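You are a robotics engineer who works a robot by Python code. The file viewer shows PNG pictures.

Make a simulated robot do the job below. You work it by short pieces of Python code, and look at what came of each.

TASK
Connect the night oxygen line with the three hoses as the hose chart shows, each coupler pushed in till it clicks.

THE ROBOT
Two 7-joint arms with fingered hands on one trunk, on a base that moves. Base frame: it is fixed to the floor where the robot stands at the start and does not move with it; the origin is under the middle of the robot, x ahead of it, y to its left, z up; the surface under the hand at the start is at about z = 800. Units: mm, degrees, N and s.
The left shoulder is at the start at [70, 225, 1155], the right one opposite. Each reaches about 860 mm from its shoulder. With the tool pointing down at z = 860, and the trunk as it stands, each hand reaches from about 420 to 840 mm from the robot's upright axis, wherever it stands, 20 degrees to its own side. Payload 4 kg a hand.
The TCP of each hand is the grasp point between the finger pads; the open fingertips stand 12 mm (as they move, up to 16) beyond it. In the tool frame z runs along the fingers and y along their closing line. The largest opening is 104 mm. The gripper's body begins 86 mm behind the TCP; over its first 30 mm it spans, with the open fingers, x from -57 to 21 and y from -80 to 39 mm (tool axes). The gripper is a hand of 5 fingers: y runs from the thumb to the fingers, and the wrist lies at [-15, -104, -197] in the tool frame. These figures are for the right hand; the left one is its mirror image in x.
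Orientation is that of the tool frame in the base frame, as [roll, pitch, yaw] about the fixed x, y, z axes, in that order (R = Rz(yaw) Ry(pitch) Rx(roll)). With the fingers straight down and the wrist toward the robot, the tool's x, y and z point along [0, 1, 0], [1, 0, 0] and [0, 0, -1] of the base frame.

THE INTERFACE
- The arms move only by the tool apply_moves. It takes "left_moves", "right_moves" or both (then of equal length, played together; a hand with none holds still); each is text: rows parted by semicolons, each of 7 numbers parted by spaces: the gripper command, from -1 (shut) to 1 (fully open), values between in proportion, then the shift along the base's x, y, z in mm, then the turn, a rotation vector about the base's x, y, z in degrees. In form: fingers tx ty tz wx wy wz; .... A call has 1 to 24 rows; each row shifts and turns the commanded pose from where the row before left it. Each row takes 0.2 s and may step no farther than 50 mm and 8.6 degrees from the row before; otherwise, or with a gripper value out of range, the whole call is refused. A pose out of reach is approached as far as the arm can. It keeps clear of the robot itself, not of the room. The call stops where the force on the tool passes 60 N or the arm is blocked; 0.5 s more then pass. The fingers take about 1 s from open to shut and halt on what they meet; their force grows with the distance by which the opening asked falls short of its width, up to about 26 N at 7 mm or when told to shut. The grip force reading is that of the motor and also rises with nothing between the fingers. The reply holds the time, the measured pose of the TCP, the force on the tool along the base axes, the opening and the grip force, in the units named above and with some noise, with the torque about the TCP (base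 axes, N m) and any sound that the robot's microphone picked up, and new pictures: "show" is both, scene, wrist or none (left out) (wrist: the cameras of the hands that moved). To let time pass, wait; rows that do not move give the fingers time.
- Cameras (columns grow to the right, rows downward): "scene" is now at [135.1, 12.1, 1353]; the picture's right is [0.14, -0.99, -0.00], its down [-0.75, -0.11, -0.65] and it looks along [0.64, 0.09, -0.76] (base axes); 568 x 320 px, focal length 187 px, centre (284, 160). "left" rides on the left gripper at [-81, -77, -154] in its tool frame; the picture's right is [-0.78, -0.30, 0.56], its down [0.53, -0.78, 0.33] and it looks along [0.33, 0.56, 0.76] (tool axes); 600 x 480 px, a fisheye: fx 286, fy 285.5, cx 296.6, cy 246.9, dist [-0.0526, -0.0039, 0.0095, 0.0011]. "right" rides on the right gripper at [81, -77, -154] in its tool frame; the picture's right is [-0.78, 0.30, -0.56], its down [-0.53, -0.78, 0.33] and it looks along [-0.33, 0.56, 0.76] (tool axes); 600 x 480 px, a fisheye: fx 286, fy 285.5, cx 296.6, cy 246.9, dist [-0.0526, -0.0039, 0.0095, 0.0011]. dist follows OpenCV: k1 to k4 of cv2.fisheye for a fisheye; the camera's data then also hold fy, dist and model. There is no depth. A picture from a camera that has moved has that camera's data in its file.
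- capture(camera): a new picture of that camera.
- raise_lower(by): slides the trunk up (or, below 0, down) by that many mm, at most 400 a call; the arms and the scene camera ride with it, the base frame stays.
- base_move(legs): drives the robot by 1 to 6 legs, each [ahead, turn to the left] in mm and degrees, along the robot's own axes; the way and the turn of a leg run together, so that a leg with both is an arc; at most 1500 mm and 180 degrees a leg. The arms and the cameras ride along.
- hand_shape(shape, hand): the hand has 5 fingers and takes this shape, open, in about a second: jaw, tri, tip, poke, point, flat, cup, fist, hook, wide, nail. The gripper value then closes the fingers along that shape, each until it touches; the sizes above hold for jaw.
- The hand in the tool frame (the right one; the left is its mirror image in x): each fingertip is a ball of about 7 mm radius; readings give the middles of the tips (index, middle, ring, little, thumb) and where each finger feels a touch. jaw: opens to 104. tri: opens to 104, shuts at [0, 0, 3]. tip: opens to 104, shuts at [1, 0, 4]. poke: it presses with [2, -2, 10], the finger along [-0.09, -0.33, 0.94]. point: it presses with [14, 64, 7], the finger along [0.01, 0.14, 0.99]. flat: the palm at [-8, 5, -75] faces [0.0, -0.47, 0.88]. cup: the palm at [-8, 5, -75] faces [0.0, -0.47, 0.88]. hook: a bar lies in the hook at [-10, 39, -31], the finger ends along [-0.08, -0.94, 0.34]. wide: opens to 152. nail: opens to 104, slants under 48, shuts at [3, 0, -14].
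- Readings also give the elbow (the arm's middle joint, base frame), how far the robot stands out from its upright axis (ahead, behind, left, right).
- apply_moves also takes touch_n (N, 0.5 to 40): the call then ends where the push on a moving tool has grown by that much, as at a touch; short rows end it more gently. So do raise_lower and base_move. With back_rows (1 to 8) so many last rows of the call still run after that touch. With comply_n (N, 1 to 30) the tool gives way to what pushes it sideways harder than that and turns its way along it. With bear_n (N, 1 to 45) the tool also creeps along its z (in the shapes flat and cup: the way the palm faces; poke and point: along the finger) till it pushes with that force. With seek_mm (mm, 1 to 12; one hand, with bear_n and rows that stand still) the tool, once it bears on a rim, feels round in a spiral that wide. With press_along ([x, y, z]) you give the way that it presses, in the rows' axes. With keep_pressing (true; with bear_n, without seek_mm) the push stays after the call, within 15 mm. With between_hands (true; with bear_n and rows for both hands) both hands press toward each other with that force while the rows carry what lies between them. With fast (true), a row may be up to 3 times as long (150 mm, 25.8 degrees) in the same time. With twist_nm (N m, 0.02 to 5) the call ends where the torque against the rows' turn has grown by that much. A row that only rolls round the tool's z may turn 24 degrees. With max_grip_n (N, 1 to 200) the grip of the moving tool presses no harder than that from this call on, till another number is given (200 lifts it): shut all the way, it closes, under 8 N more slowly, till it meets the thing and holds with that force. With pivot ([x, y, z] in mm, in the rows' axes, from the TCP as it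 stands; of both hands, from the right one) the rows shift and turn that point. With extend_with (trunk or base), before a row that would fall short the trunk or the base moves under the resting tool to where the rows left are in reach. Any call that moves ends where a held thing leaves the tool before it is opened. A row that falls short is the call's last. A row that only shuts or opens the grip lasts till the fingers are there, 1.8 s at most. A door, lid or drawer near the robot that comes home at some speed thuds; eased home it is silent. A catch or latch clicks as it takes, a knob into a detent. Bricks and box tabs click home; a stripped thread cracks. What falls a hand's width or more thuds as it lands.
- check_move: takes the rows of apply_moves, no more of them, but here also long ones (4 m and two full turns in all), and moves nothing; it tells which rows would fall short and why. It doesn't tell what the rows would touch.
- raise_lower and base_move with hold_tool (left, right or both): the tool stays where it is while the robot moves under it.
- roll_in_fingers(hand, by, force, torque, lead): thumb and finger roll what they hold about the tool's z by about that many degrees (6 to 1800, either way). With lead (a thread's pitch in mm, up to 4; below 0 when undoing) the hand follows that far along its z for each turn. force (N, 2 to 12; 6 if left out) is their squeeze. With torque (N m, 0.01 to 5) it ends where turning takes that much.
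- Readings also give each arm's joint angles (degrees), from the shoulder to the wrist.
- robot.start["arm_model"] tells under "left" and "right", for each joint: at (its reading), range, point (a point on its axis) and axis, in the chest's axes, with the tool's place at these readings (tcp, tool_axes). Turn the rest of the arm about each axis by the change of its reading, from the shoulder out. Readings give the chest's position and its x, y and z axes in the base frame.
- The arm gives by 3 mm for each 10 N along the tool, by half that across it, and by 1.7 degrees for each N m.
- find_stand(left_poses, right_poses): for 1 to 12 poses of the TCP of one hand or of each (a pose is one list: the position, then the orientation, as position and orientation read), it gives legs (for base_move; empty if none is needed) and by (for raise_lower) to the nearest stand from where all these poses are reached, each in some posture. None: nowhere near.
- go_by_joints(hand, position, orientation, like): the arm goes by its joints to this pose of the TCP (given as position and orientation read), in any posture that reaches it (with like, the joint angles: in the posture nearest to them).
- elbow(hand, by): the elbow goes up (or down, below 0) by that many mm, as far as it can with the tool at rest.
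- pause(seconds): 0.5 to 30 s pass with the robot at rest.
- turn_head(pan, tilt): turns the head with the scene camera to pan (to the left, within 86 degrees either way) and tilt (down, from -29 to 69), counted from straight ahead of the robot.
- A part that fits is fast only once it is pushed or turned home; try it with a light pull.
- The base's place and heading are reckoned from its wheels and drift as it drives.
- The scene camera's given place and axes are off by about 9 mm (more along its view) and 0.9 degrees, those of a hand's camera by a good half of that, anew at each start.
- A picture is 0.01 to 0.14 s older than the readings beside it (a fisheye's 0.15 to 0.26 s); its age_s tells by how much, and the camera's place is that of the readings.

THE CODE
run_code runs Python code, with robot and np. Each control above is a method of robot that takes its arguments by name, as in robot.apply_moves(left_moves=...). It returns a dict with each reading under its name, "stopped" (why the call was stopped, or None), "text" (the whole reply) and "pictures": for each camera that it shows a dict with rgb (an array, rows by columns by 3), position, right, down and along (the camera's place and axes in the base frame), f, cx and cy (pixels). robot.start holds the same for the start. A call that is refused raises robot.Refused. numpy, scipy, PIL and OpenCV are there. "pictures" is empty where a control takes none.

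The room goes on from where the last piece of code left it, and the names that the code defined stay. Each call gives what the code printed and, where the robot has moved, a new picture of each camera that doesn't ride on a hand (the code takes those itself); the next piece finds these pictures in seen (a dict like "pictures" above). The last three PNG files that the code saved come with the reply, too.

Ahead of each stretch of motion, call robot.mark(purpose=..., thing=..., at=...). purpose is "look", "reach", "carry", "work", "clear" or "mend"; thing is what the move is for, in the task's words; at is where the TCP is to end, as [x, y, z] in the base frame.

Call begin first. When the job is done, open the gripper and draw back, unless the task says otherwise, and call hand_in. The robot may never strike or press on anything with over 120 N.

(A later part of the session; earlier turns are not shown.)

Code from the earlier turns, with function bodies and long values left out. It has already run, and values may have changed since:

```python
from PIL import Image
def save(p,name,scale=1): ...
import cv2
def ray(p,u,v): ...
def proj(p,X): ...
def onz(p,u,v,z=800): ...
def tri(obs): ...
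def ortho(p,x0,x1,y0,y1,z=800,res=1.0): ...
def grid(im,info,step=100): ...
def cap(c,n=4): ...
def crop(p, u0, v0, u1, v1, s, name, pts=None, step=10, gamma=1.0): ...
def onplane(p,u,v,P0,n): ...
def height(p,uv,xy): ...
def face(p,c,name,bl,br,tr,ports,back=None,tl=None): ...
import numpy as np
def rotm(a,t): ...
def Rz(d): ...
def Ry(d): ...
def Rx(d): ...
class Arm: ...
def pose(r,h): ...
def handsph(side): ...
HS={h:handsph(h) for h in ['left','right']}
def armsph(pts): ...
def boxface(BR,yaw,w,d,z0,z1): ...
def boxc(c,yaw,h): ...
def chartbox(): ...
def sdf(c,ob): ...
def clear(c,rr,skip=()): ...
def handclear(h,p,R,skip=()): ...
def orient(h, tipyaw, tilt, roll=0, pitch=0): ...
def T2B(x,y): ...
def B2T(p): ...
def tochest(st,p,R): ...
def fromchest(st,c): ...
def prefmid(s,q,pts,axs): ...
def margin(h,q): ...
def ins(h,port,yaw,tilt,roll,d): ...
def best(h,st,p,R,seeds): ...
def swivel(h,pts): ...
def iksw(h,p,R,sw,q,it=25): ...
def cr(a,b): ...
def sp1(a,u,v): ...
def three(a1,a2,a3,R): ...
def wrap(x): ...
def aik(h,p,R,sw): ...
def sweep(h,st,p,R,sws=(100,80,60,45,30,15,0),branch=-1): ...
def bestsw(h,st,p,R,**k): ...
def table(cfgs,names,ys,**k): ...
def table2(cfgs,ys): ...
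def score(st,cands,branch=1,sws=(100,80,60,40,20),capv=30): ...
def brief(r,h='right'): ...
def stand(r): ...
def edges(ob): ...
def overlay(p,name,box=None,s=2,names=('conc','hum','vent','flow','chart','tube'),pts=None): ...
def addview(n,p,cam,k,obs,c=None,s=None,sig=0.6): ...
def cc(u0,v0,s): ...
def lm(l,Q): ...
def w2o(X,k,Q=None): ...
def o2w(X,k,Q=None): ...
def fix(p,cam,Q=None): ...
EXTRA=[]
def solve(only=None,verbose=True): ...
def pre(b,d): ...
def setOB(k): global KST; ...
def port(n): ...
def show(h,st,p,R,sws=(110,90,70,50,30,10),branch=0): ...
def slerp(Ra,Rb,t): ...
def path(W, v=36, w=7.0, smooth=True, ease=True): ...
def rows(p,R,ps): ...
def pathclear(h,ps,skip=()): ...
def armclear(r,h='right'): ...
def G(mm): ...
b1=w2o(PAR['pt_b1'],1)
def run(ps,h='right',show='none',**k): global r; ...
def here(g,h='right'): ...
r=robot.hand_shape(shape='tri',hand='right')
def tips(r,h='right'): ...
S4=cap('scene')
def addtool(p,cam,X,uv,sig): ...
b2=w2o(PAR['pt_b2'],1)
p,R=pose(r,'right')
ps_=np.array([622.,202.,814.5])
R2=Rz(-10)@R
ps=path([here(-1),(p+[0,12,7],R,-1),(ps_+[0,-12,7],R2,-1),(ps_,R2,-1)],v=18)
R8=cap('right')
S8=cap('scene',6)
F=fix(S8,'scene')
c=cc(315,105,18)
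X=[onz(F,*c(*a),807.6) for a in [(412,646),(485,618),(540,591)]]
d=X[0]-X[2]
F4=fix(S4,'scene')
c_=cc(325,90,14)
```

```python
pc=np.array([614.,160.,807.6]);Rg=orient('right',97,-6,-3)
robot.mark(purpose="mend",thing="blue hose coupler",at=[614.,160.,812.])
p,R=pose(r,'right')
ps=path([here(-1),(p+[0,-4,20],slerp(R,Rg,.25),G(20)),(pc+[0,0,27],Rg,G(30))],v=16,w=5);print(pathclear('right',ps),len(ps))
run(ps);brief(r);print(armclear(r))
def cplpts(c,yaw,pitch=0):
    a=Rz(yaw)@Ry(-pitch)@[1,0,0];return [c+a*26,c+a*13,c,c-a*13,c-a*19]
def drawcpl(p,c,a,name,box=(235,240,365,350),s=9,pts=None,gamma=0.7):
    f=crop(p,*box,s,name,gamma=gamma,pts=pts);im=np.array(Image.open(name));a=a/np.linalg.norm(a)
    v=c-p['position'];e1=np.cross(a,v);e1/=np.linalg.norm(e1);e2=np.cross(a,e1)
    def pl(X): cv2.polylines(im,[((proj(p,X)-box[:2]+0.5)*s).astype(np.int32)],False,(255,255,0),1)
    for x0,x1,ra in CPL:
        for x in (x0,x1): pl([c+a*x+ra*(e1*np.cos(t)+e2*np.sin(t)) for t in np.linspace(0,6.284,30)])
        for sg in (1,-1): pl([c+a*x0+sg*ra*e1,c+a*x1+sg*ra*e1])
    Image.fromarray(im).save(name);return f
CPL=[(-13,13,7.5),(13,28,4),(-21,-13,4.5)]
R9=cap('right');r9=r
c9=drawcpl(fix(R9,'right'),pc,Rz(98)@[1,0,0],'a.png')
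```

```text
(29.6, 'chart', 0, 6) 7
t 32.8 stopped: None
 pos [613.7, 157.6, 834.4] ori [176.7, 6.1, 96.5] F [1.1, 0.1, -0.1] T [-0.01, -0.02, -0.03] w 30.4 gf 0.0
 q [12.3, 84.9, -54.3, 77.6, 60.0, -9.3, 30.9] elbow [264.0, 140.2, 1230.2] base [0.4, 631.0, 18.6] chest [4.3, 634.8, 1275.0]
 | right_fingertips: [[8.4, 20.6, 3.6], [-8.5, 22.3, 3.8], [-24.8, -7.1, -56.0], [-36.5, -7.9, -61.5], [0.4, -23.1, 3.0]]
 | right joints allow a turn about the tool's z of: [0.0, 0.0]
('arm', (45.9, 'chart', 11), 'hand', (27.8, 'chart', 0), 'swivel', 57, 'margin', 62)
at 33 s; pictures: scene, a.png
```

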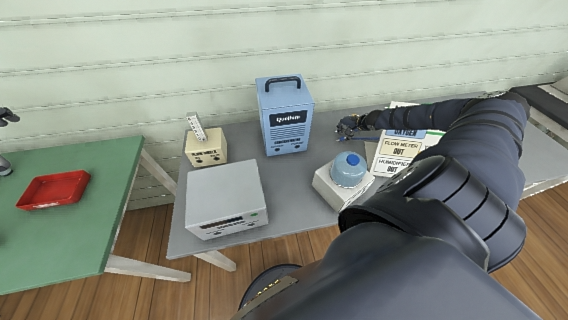

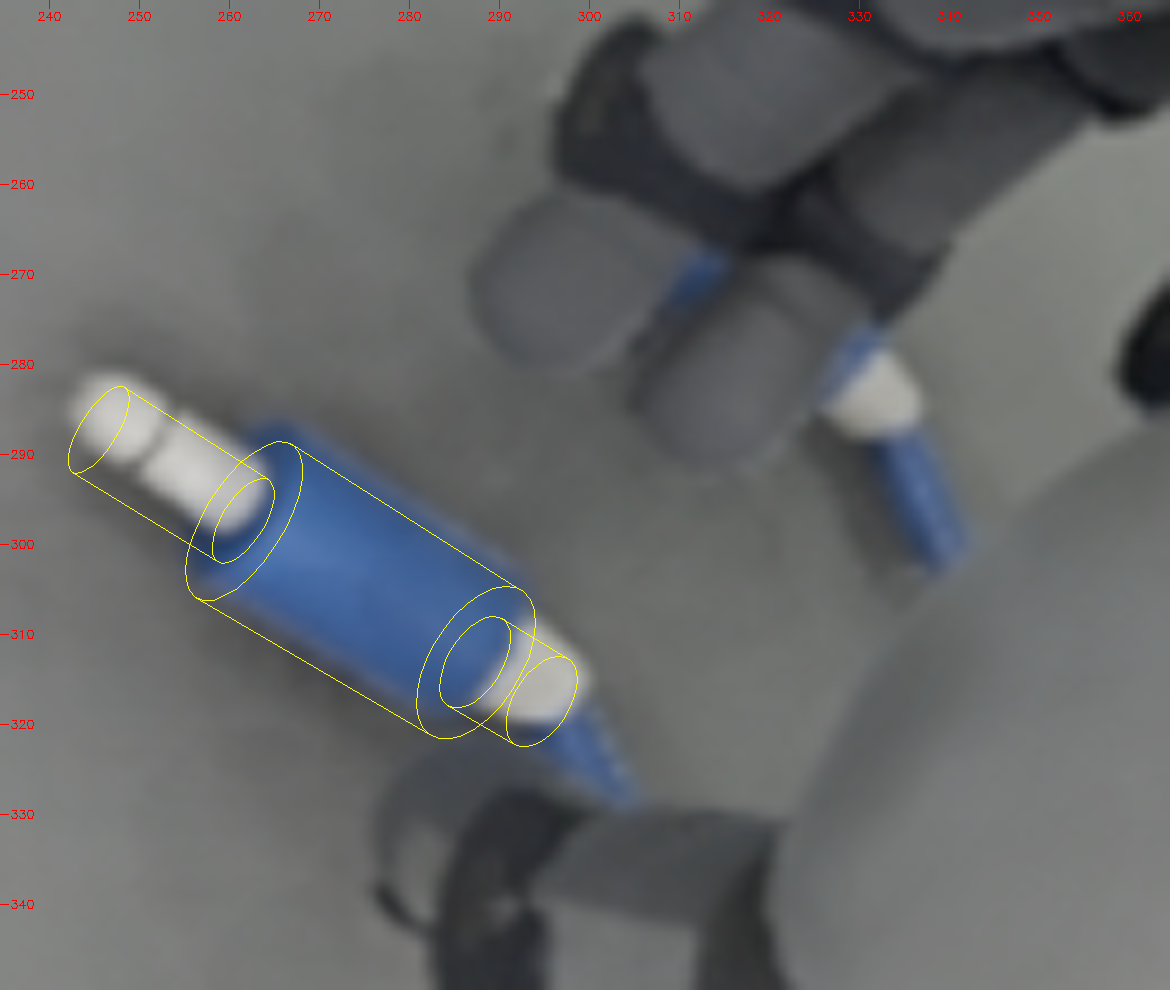

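```python
ZC=807.6
def cplfit(p,nose,fer):
    N=onz(p,*nose,ZC);Fe=onz(p,*fer,ZC);d=N-Fe;Ln=np.linalg.norm(d);d/=Ln
    c=(N-25*d+Fe+18*d)/2;return c,np.degrees(np.arctan2(d[1],d[0])),Ln
pc,yw,Ln=cplfit(fix(R9,'right'),c9(112,414),c9(535,672));print(pc,yw,Ln)
Rg=orient('right',yw,-4,-3);a=Rz(yw)@[1,0,0];pg=pc+a*0.0;print(handclear('right',pg+[0,0,4],Rg))
ps=path([here(G(28)),(np.r_[pg[:2],815.],Rg,G(26))],v=9,smooth=False);run(ps);brief(r)
p,R=pose(r,'right')
run([(p,R,G(26))]*3+[(p,R,G(12)),(p,R,-1),(p,R,-1)],bear_n=4,press_along=[0,0,-1]);brief(r);print(tips(r))
R10=cap('right');r10=r
c10=drawcpl(fix(R10,'right'),pc,a,'a.png')
```

```text
[616.  160.7 807.6] 98.43181417045008 46.85836450032959
(15.1, 'chart', 0)
t 33.9 stopped: None
 pos [616.7, 161.8, 814.6] ori [177.3, 4.1, 98.2] F [0.6, -0.2, 0.0] T [0.01, 0.01, -0.04] w 25.7 gf 0.1
 q [17.1, 81.4, -59.2, 72.2, 90.2, -7.8, -0.6] elbow [273.6, 142.8, 1212.7] base [0.4, 631.0, 18.6] chest [4.3, 634.8, 1275.0]
 | right_fingertips: [[8.8, 19.3, 3.6], [-8.7, 20.9, 3.6], [-24.7, -7.1, -54.9], [-35.9, -9.1, -60.8], [0.1, -20.9, 2.9]]
 | right joints allow a turn about the tool's z of: [0.0, 0.0]
t 36.3 stopped: None
 pos [616.9, 162.2, 813.0] ori [177.1, 4.2, 98.2] F [0.4, -0.6, 4.4] T [-0.01, 0.0, 0.01] w 9.9 gf 25.5
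 q [16.9, 81.0, -59.1, 71.7, 90.8, -7.5, -1.4] elbow [273.6, 146.1, 1212.5] base [0.4, 631.0, 18.6] chest [3.6, 635.3, 1275.0]
 | right_mean force: [-0.7, -0.22, 3.22]
 | right_fingertips: [[7.8, 12.4, 3.8], [-6.3, 12.0, 2.5], [-26.0, -6.3, -63.4], [-37.4, -6.1, -69.8], [0.7, -10.2, 2.2]]
 | right_touch: [[8.0, 7.2, 4.2], [-5.6, 8.5, 4.0], -, -, [0.3, -5.5, 2.9]]
 | right joints allow a turn about the tool's z of: [0.0, 0.0]
[[628.3 171.5 809.3]
 [629.8 157.6 811.6]
 [610.5 139.7 877.7]
 [612.  128.9 885. ]
 [606.9 161.3 810.2]]
at 36 s; pictures: scene, a.png
```

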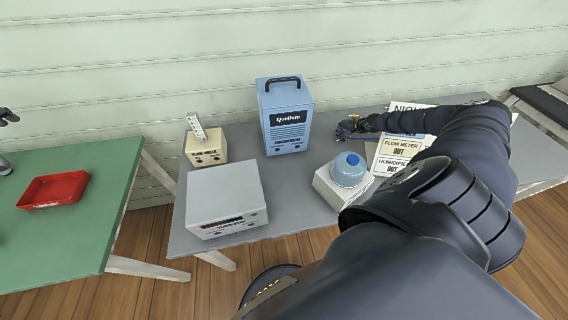

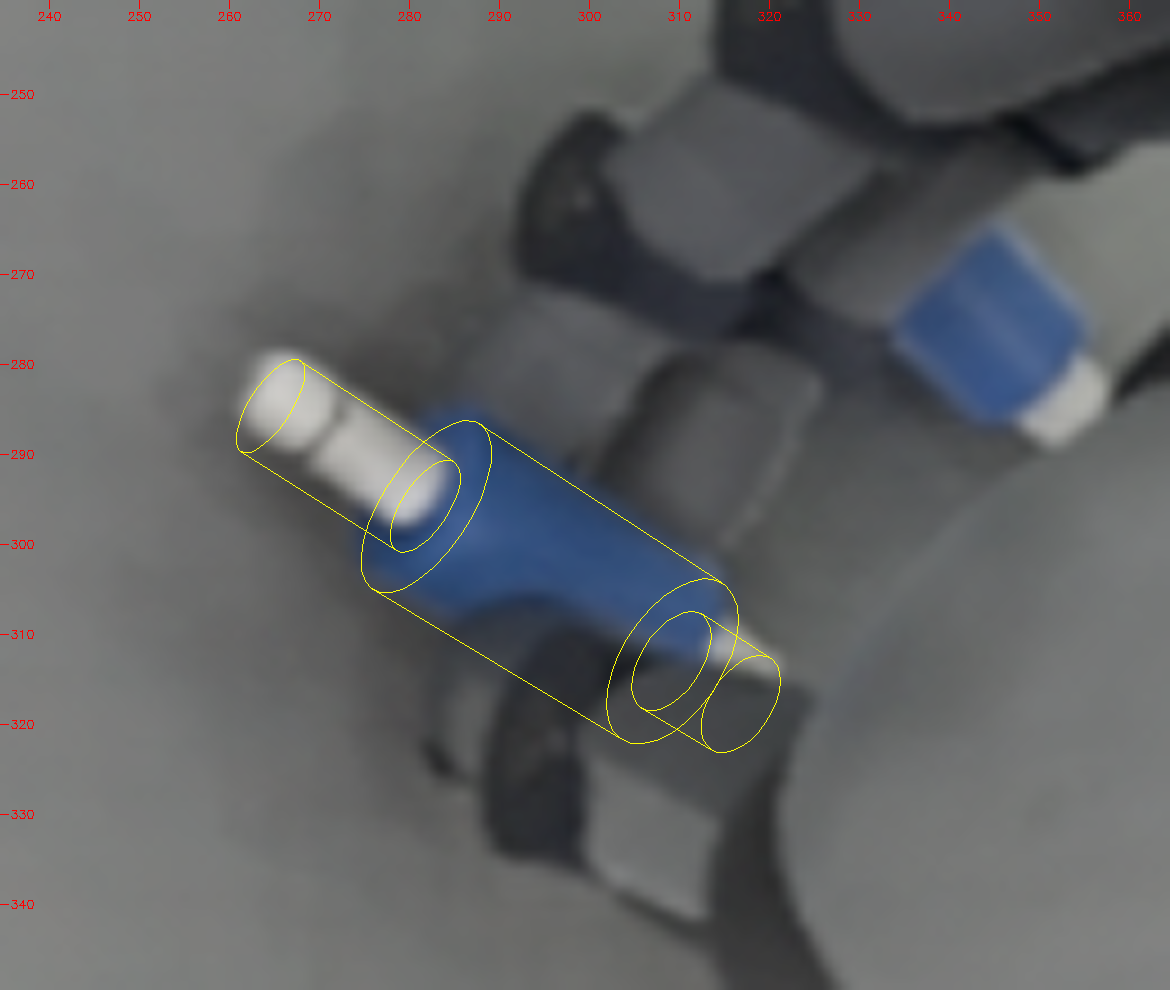

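```python
p,R=pose(r,'right')
pt=np.array([620.,203.,813.5])
robot.mark(purpose="carry",thing="blue hose coupler, clear of the chart",at=pt.tolist())
R2=Rz(-24)@R
ps=path([here(-1),(p+[1,8,7],slerp(R,R2,.15),-1),(pt+[-1,-6,7],slerp(R,R2,.9),-1),(pt,R2,-1)],v=16,w=6);print(pathclear('right',ps),len(ps))
run(ps);brief(r)
R11=cap('right');r11=r
p2,R2=pose(r,'right');pc2=p2+R2@R.T@(pc-p);a2=R2@R.T@a
c11=drawcpl(fix(R11,'right'),pc2,a2,'a.png');save(R11,'b.png',2)
print(pc2,a2,handclear('right',pc2+[0,0,5],orient('right',74,11,-4)))
```

```text
(29.1, 'chart', 0, 0) 6
t 37.9 stopped: None
 pos [620.4, 200.4, 813.5] ori [177.1, 4.0, 74.2] F [0.9, -1.0, 4.1] T [-0.05, -0.01, -0.02] w 9.3 gf 26.0
 q [5.1, 75.4, -38.7, 84.0, 26.8, -35.3, 73.2] elbow [267.4, 153.2, 1182.9] base [0.4, 631.0, 18.6] chest [3.6, 634.9, 1275.1]
 | right_fingertips: [[7.8, 12.4, 3.8], [-5.0, 12.3, 3.3], [-25.5, -4.0, -65.2], [-37.1, -5.2, -71.3], [0.7, -10.2, 2.2]]
 | right_touch: [[8.1, 8.1, 3.7], [-4.6, 8.8, 4.1], -, -, [0.1, -6.7, 2.7]]
 | right joints allow a turn about the tool's z of: [130.0, -20.0]
[619.  199.5 808.1] [0.3 1.  0. ] (50.2, 'chart', 0)
at 38 s; pictures: scene, a.png, b.png
```

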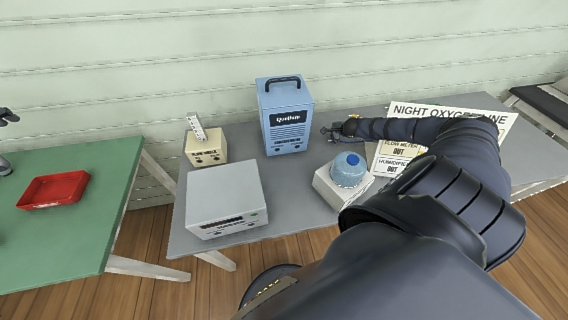

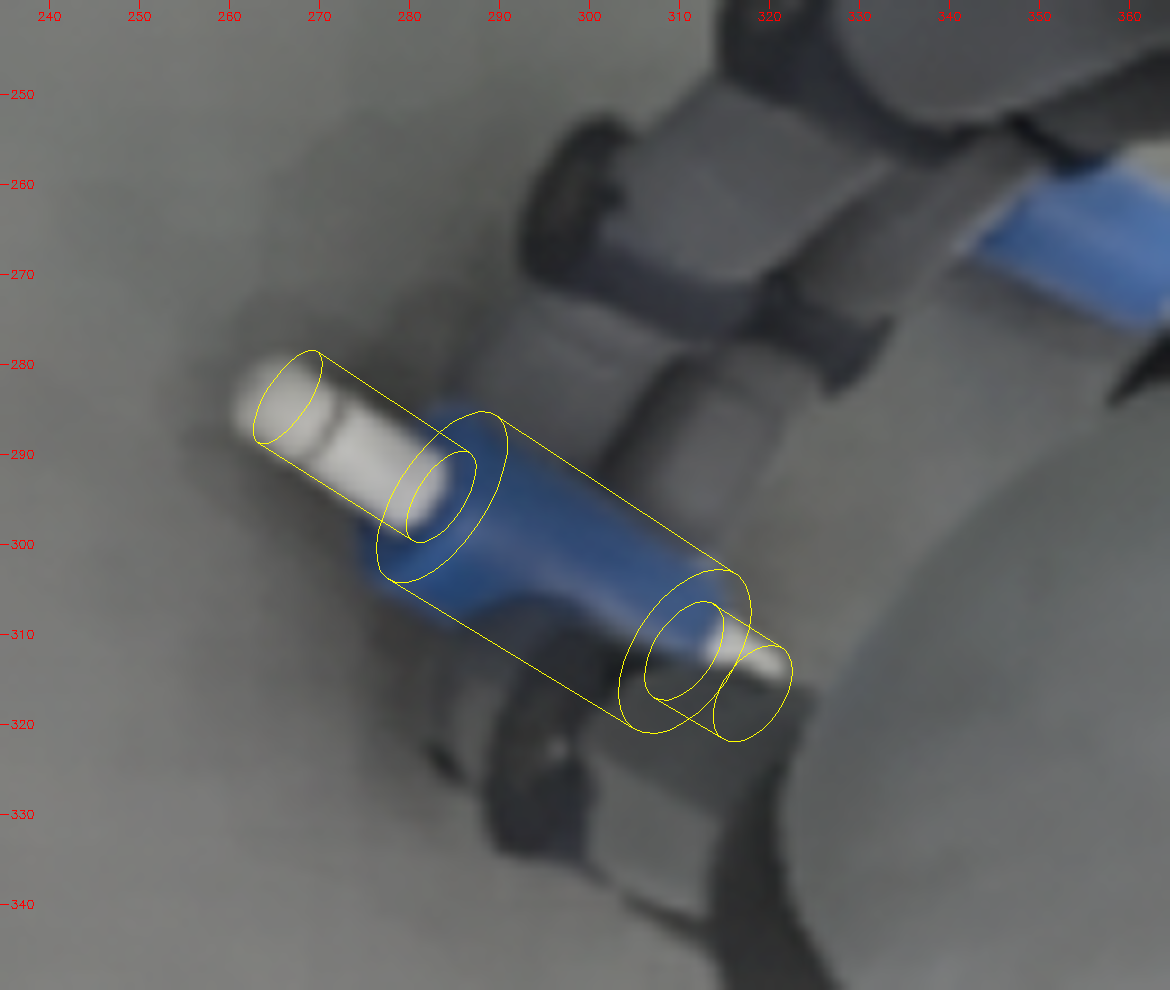

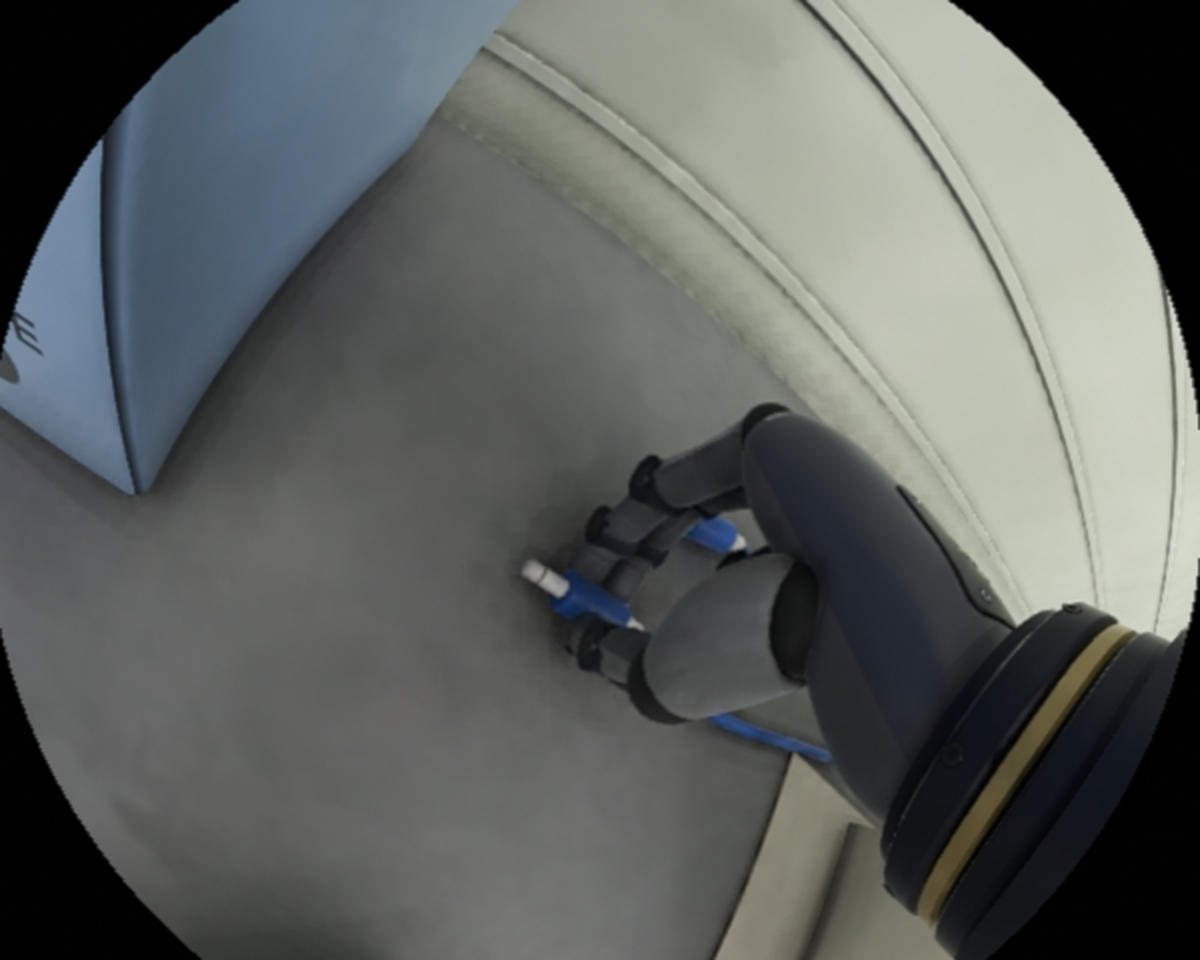

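```python
ZC=809.0
CPL=[(-13,13,7.5),(13,30,4),(-22,-13,4.5)]
def cplfit(p,nose,fer):
    N=onz(p,*nose,ZC);Fe=onz(p,*fer,ZC);d=N-Fe;Ln=np.linalg.norm(d);d/=Ln
    c=(N-27*d+Fe+19.5*d)/2;return c,np.degrees(np.arctan2(d[1],d[0])),Ln
F=fix(R11,'right');print('b1 now',onz(F,715/2,533/2,ZC),onz(F,740/2,544/2,ZC))
N=onz(F,*c11(283,408),ZC);B=onz(F,*c11(425,490),ZC);print(N,B)
pc=N-27*a2;print(pc)
Rg=orient('right',74.4,11,-4);pg=pc-3*a2;pg[2]=817.5
robot.mark(purpose="reach",thing="blue hose coupler",at=pg.tolist())
p,R=pose(r,'right')
run([(p,R,G(22)),(p+[0,0,2],slerp(R,Rg,.25),G(25)),((p+pg)/2+[0,0,2.5],slerp(R,Rg,.65),G(25)),(pg,Rg,G(25))]);brief(r)
R12=cap('right');r12=r
c12=drawcpl(fix(R12,'right'),pc,a2,'a.png');save(R12,'b.png',2)
```

```text
b1 now [668.3 132.8 809. ] [668.4 113.8 809. ]
[625.2 227.2 809. ] [622.3 214.1 809. ]
[617.9 201.2 808.9]
t 39.9 stopped: None
 pos [617.4, 200.4, 815.9] ori [175.9, -11.3, 75.2] F [-0.6, 0.8, 0.5] T [-0.02, 0.0, -0.01] w 26.1 gf 0.0
 q [-3.1, 79.3, -36.3, 80.3, 31.3, -13.8, 81.2] elbow [254.4, 142.0, 1200.4] base [0.4, 631.0, 18.6] chest [4.2, 634.8, 1275.0]
 | right_fingertips: [[8.8, 18.8, 4.6], [-9.2, 18.3, 3.7], [-24.8, -6.6, -56.2], [-35.8, -7.9, -61.9], [-0.9, -20.9, 2.5]]
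 | right joints allow a turn about the tool's z of: [140.0, -10.0]
at 40 s; pictures: scene, a.png, b.png
```

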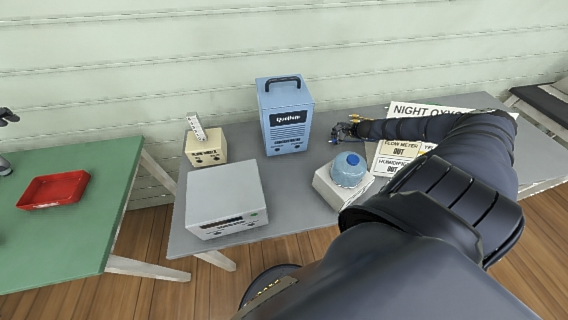

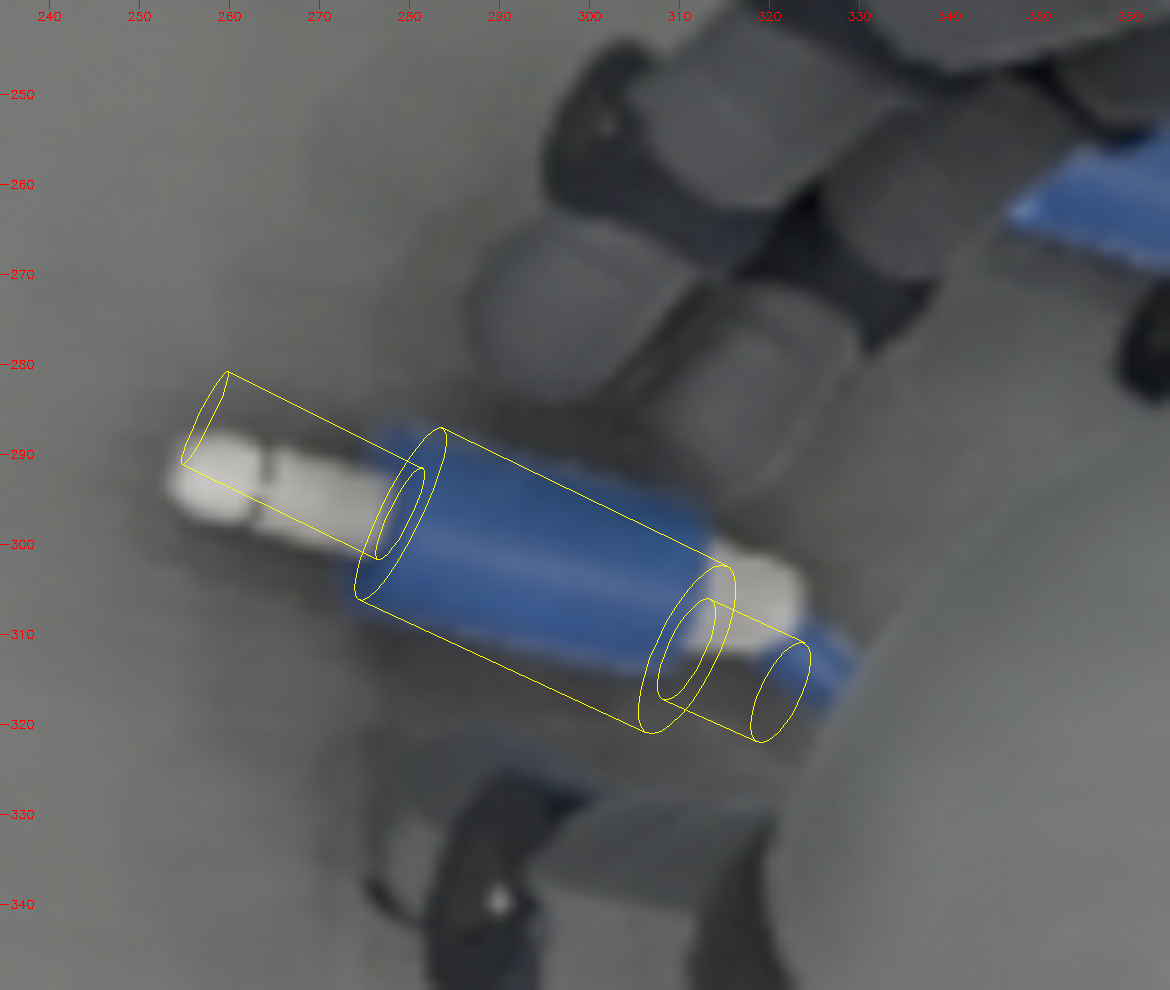

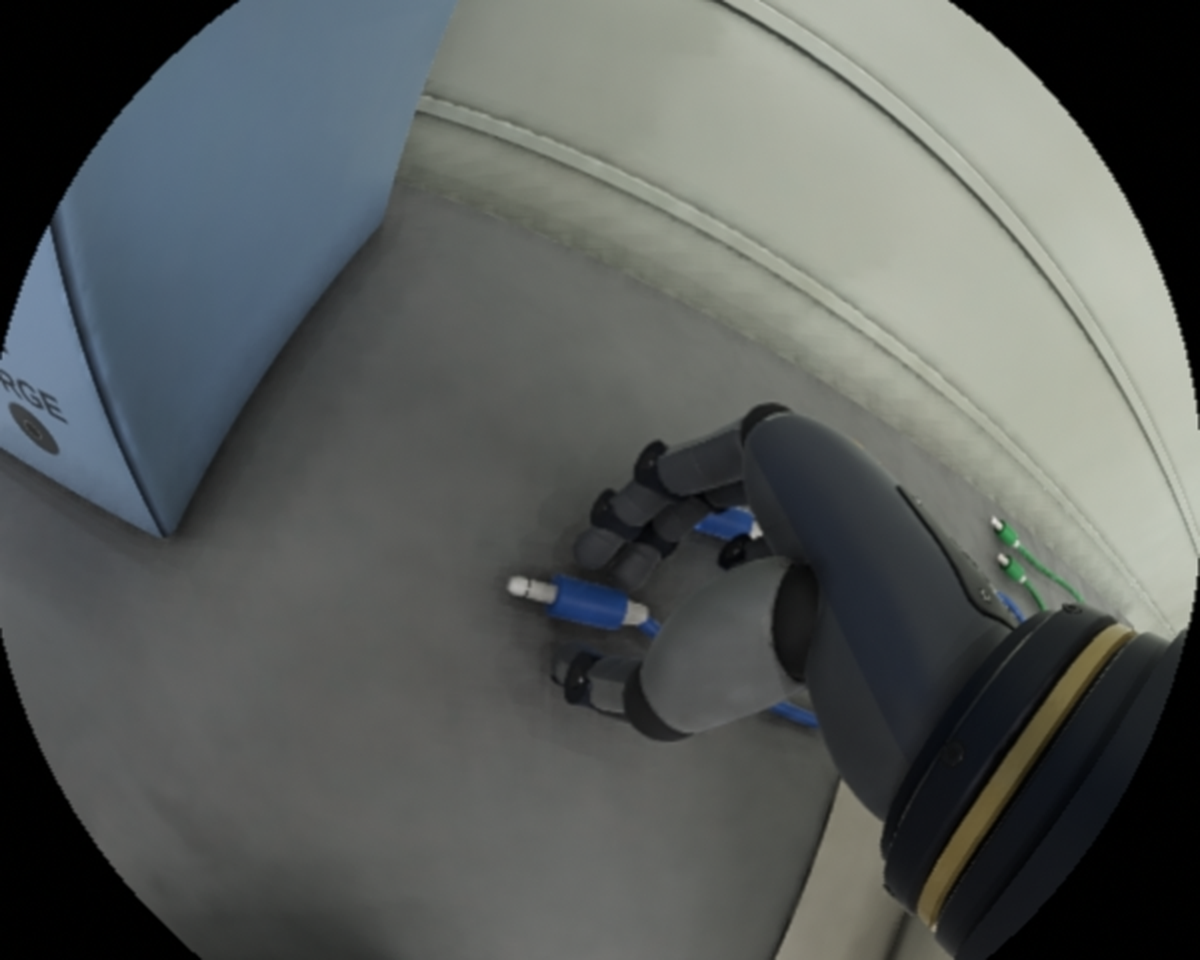

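```python
F=fix(R12,'right')
pc,yw,Ln=cplfit(F,c12(218,478),c12(750,602));print(pc,yw,Ln,tips(r))
crop(F,0,175,60,245,14,'a.png',gamma=0.6)
print(handclear('right',pc+[0,-2,5],orient('right',yw,11,-4)))
```

```text
[620.2 202.  809. ] 87.73624554219768 45.78240767511094 [[638.2 204.5 814.4]
 [633.1 187.4 811.8]
 [598.2 169.1 865.5]
 [593.5 158.  868.9]
 [597.4 205.6 811.8]]
(22.8, 'chart', 0)
at 40 s; pictures: a.png
```

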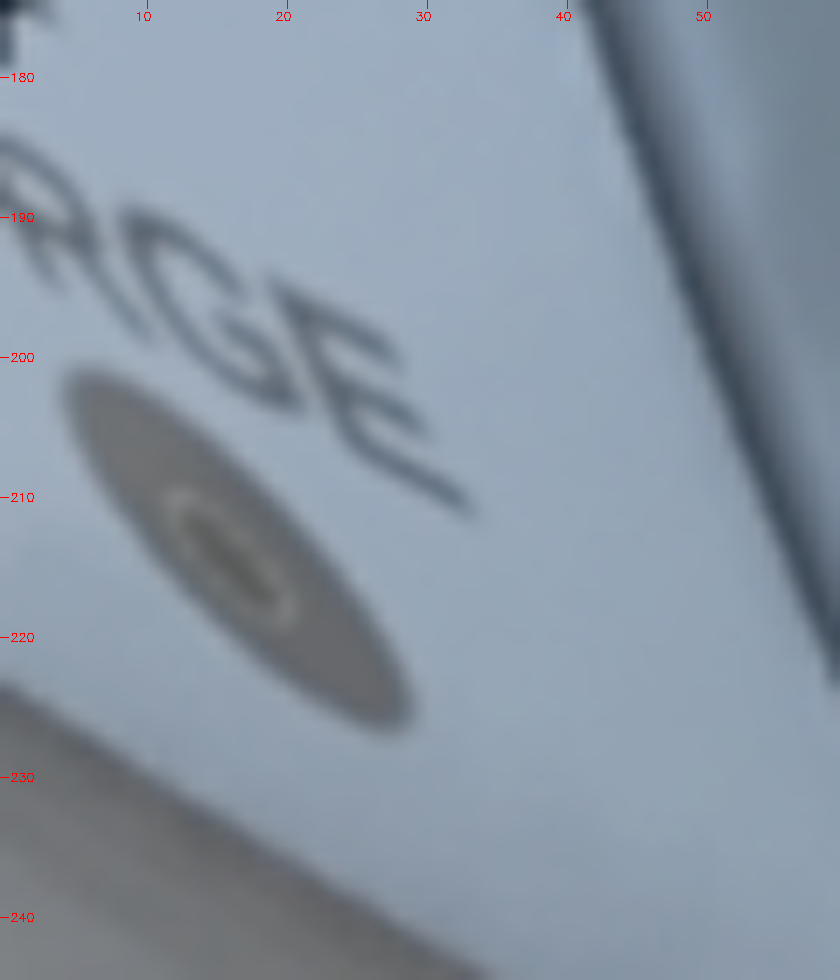

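```python
def grasp(pc,yw,tilt=11,roll=-4,back=3.0,op=25,z=815.5,bear=4.5):
    a=Rz(yw)@[1,0,0];Rg=orient('right',yw,tilt,roll);pg=pc-back*a;pg[2]=z
    run(path([here(G(op)),(pg,Rg,G(op))],v=9,w=6,smooth=False))
    if r['stopped']: brief(r);return
    p,R=pose(r,'right')
    run([(p,R,G(op))]*3+[(p,R,G(12)),(p,R,-1),(p,R,-1)],bear_n=bear,press_along=[0,0,-1]);brief(r);print(tips(r))
grasp(pc,87.0)
R13=cap('right');r13=r
c13=drawcpl(fix(R13,'right'),pc,Rz(87)@[1,0,0],'a.png')
```

```text
t 43.5 stopped: None
 pos [619.0, 200.1, 813.2] ori [176.0, -10.7, 87.8] F [-0.6, -0.6, 4.0] T [-0.01, 0.08, -0.01] w 10.6 gf 25.7
 q [60.2, 81.1, -112.7, 73.3, 57.7, 4.4, 59.0] elbow [296.5, 154.6, 1235.0] base [0.5, 631.0, 18.6] chest [3.7, 635.3, 1275.2]
 | right_mean force: [-0.16, -0.33, 4.12]
 | right_fingertips: [[9.3, 8.3, 4.4], [-9.0, 8.5, 3.0], [-24.8, -6.6, -56.2], [-35.9, -7.5, -62.6], [0.4, -17.2, 2.6]]
 | right_touch: [[7.6, 3.0, 4.2], [-8.8, 3.4, 2.8], -, -, [-2.5, -13.8, 6.0]]
 | right joints allow a turn about the tool's z of: [0.0, -60.0]
[[628.  209.6 811.2]
 [627.4 191.4 809.2]
 [607.2 165.8 863.2]
 [605.4 153.8 867.4]
 [602.1 201.8 809.5]]
at 44 s; pictures: scene, a.png
```

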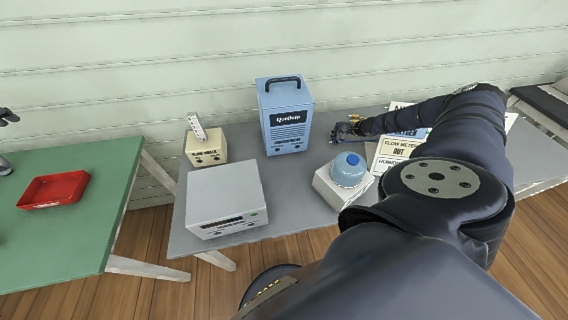

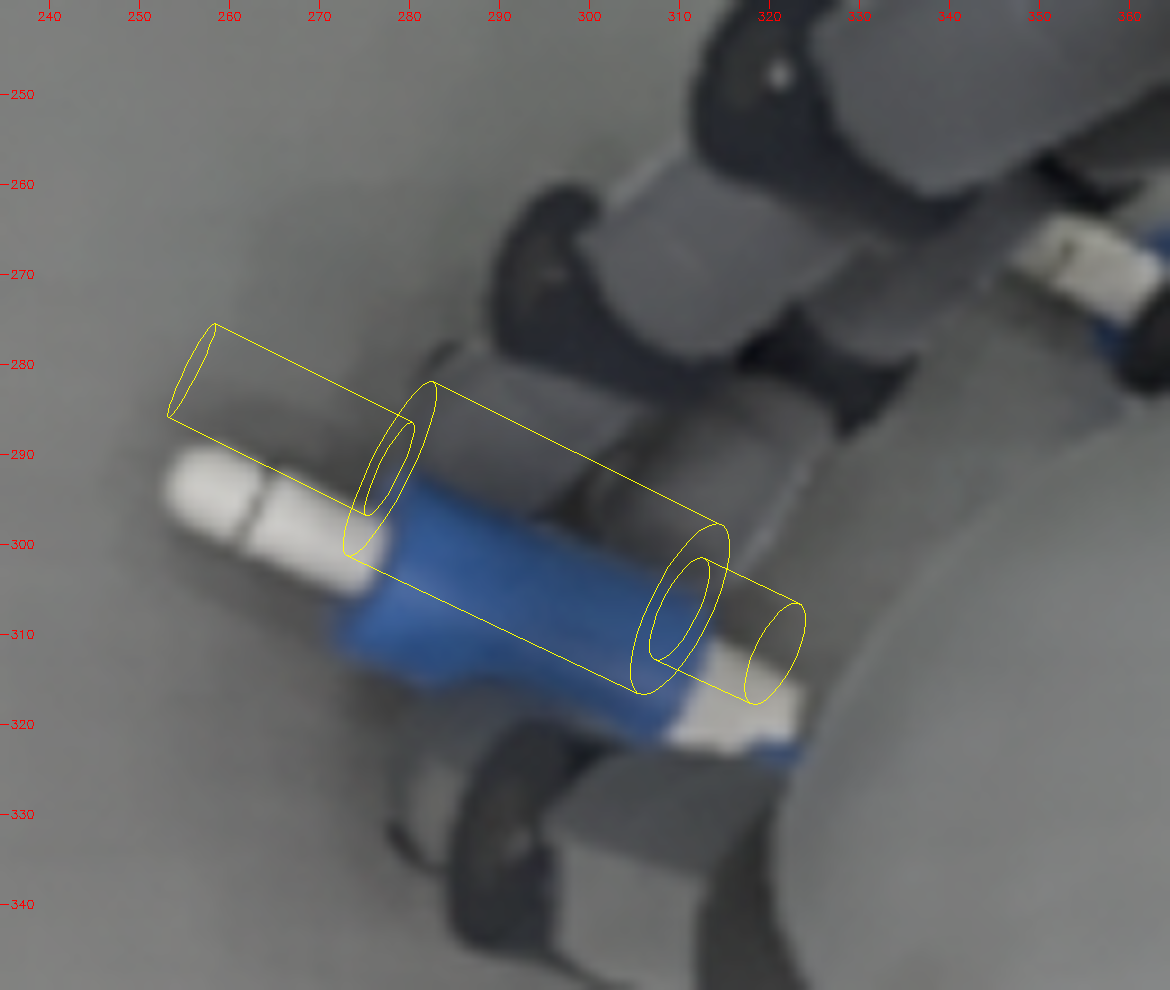

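```python
EXTRA[2]=lambda Q:(Q['z']-801.5)/0.7
solve(verbose=0);setOB(1)
po,yo=port('humO');print(po,yo)
def withc(on):
    for h in HS:
        c,rr=handsph(h)
        if on:
            s=1 if h=='right' else -1
            c=np.vstack([c,[[0,0,2],[22*s,0,8],[-20*s,0,0]]]);rr=np.r_[rr,18,8,10]
        HS[h]=(c,rr)
withc(True)
p,R=pose(r,'right')
V1=(po-Rz(yo)@[100,8,0]+[0,0,55],orient('right',yo,11,0),-1)
V2=(*ins('right',po,yo,11,35,50),-1)
Wc=[(p+[0,0,45],orient('right',85,11,0),-1),(np.array([560,195,950.]),orient('right',55,11,0),-1),(np.array([440,180,985.]),orient('right',30,11,0),-1),(np.array([300,172,960.]),orient('right',yo+3,11,0),-1),V1]
ps=path([here(-1)]+Wc,v=32);print(len(ps),pathclear('right',ps),[handclear('right',*a[:2])[:2] for a in ps])
print(robot.check_move(right_moves=rows(p,R,Wc+[V2,(*ins('right',po,yo,11,35,12),-1)]))['text'])
show('right',stand(r),*V1[:2])
robot.mark(purpose="carry",thing="blue hose coupler to HUMIDIFIER OUT",at=[float(x) for x in V2[0]])
run([(p+[0,0,8],R,-1),(p+[0,0,24],slerp(R,Wc[0][1],.5),-1),(p+[0,0,45],Wc[0][1],-1)]);brief(r)
R14=cap('right');r14=r
c14=crop(R14,235,240,365,350,9,'a.png',gamma=0.7)
```

```text
[326.8 242.7 839.2] 17.20110759031491
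19 (19.6, 'chart', 12, 7) [(29.0, 'chart'), (42.2, 'chart'), (46.4, 'chart'), (53.5, 'chart'), (52.9, 'chart'), (43.6, 'chart'), (30.1, 'chart'), (19.6, 'chart'), (29.2, 'chart'), (39.4, 'dome'), (33.5, 'dome'), (25.7, 'dome'), (20.6, 'dome'), (36.6, 'dome'), (47.0, 'hum'), (42.7, 'hum'), (47.5, 'hum'), (62.2, 'hum'), (68.9, 'hum')]
right hand would fall short: row 2, 3, 4, 5, 6, 7 (row 2: joint 3, 7 at its end (1 is at the shoulder); short by 111.0 mm and 30.0 degrees; another posture of the arm reaches the last pose; with extend_with the robot looks for a place from which the rows are in reach)
right fingertips at the last pose, as now bent (base frame): [[325.0, 236.0, 831.0], [309.0, 232.0, 830.0], [288.0, 204.0, 885.0], [277.0, 200.0, 888.0], [311.0, 252.0, 845.0]]
   sw 110 margin 2 clear 190.4 [-59. -12.  51. 142.  11. -62.  63.]
   sw 110 margin -5 clear 190.4 [ -59.  -12.   51.  142. -169.   62. -117.]
   sw 90 margin -6 clear 196.4 [-72.   1.  41. 142.   4. -59.  85.]
   sw 90 margin -12 clear 196.4 [ -72.    1.   41.  142. -176.   59.  -95.]
   sw 70 margin -18 clear 199.1 [-84.  15.  35. 142.  -2. -59. 107.]
   sw 70 margin -18 clear 199.1 [-84.  15.  35. 142. 178.  59. -73.]
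   sw 50 margin -2 clear 198.4 [  86.  149. -149.  142.   -9.  -61.  130.]
   sw 50 margin -7 clear 198.4 [  86.  149. -149.  142.  171.   61.  -50.]
   sw 30 margin -2 clear 194.1 [  73.  134. -149.  142.  -14.  -64.  151.]
   sw 30 margin -2 clear 194.1 [  73.  134. -149.  142.  166.   64.  -29.]
   sw 10 margin 0 clear 186.6 [  56.  118. -143.  142.  -17.  -69.  172.]
   sw 10 margin 1 clear 186.6 [  56.  118. -143.  142.  163.   69.   -8.]
t 46.5 stopped: None
 pos [620.4, 198.0, 854.7] ori [180.0, -11.4, 85.2] F [-0.4, -0.5, -0.1] T [-0.03, 0.03, 0.01] w 5.1 gf 26.1
 q [99.7, 83.7, -147.8, 78.1, -53.0, 5.7, 173.1] elbow [295.5, 149.9, 1266.6] base [0.4, 631.0, 18.6] chest [4.4, 634.6, 1275.2]
 | right_fingertips: [[6.6, 8.4, 4.3], [-9.9, 6.3, 3.1], [-25.8, -3.5, -65.4], [-37.0, -5.6, -71.2], [2.5, -13.8, 2.2]]
 | right_touch: [[8.2, 3.6, 6.6], [-8.3, 2.5, 4.1], -, -, [1.5, -9.6, 5.5]]
 | right joints allow a turn about the tool's z of: [0.0, 0.0]
at 48 s; pictures: scene, a.png
```

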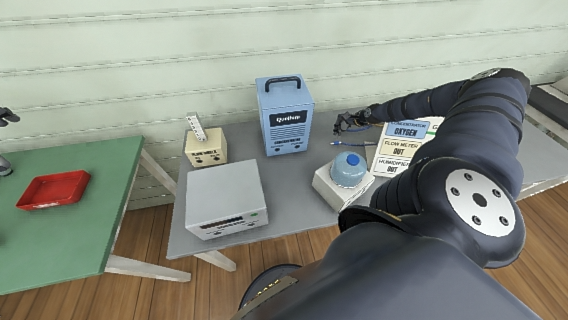

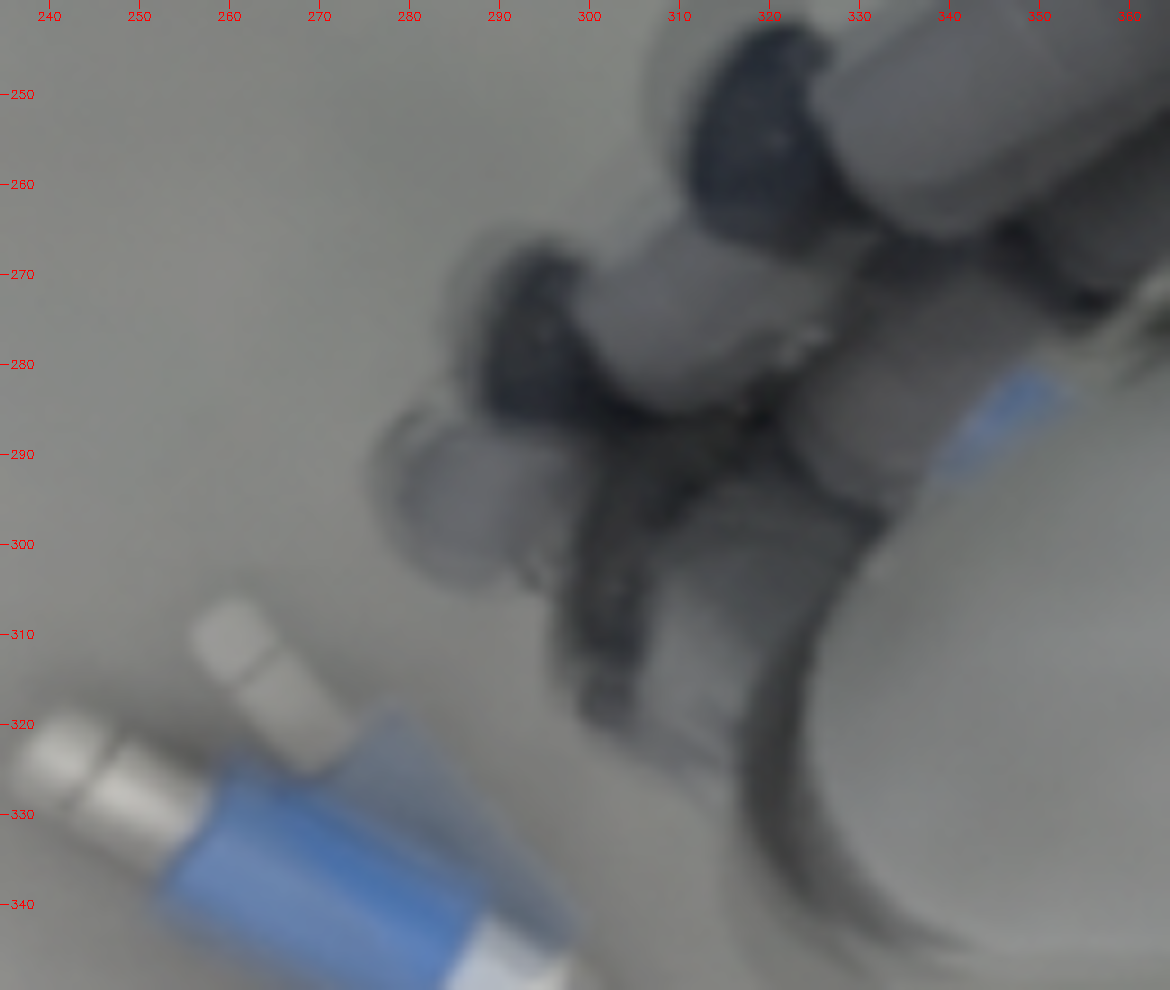

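```python
r=robot.capture(camera='right');print(r['text'])
R15=cap('right');save(R15,'a.png',2);r15=r
c15=crop(R15,215,280,345,390,9,'b.png',gamma=0.7)
```

```text
taken
at 48 s; pictures: a.png, b.png
```

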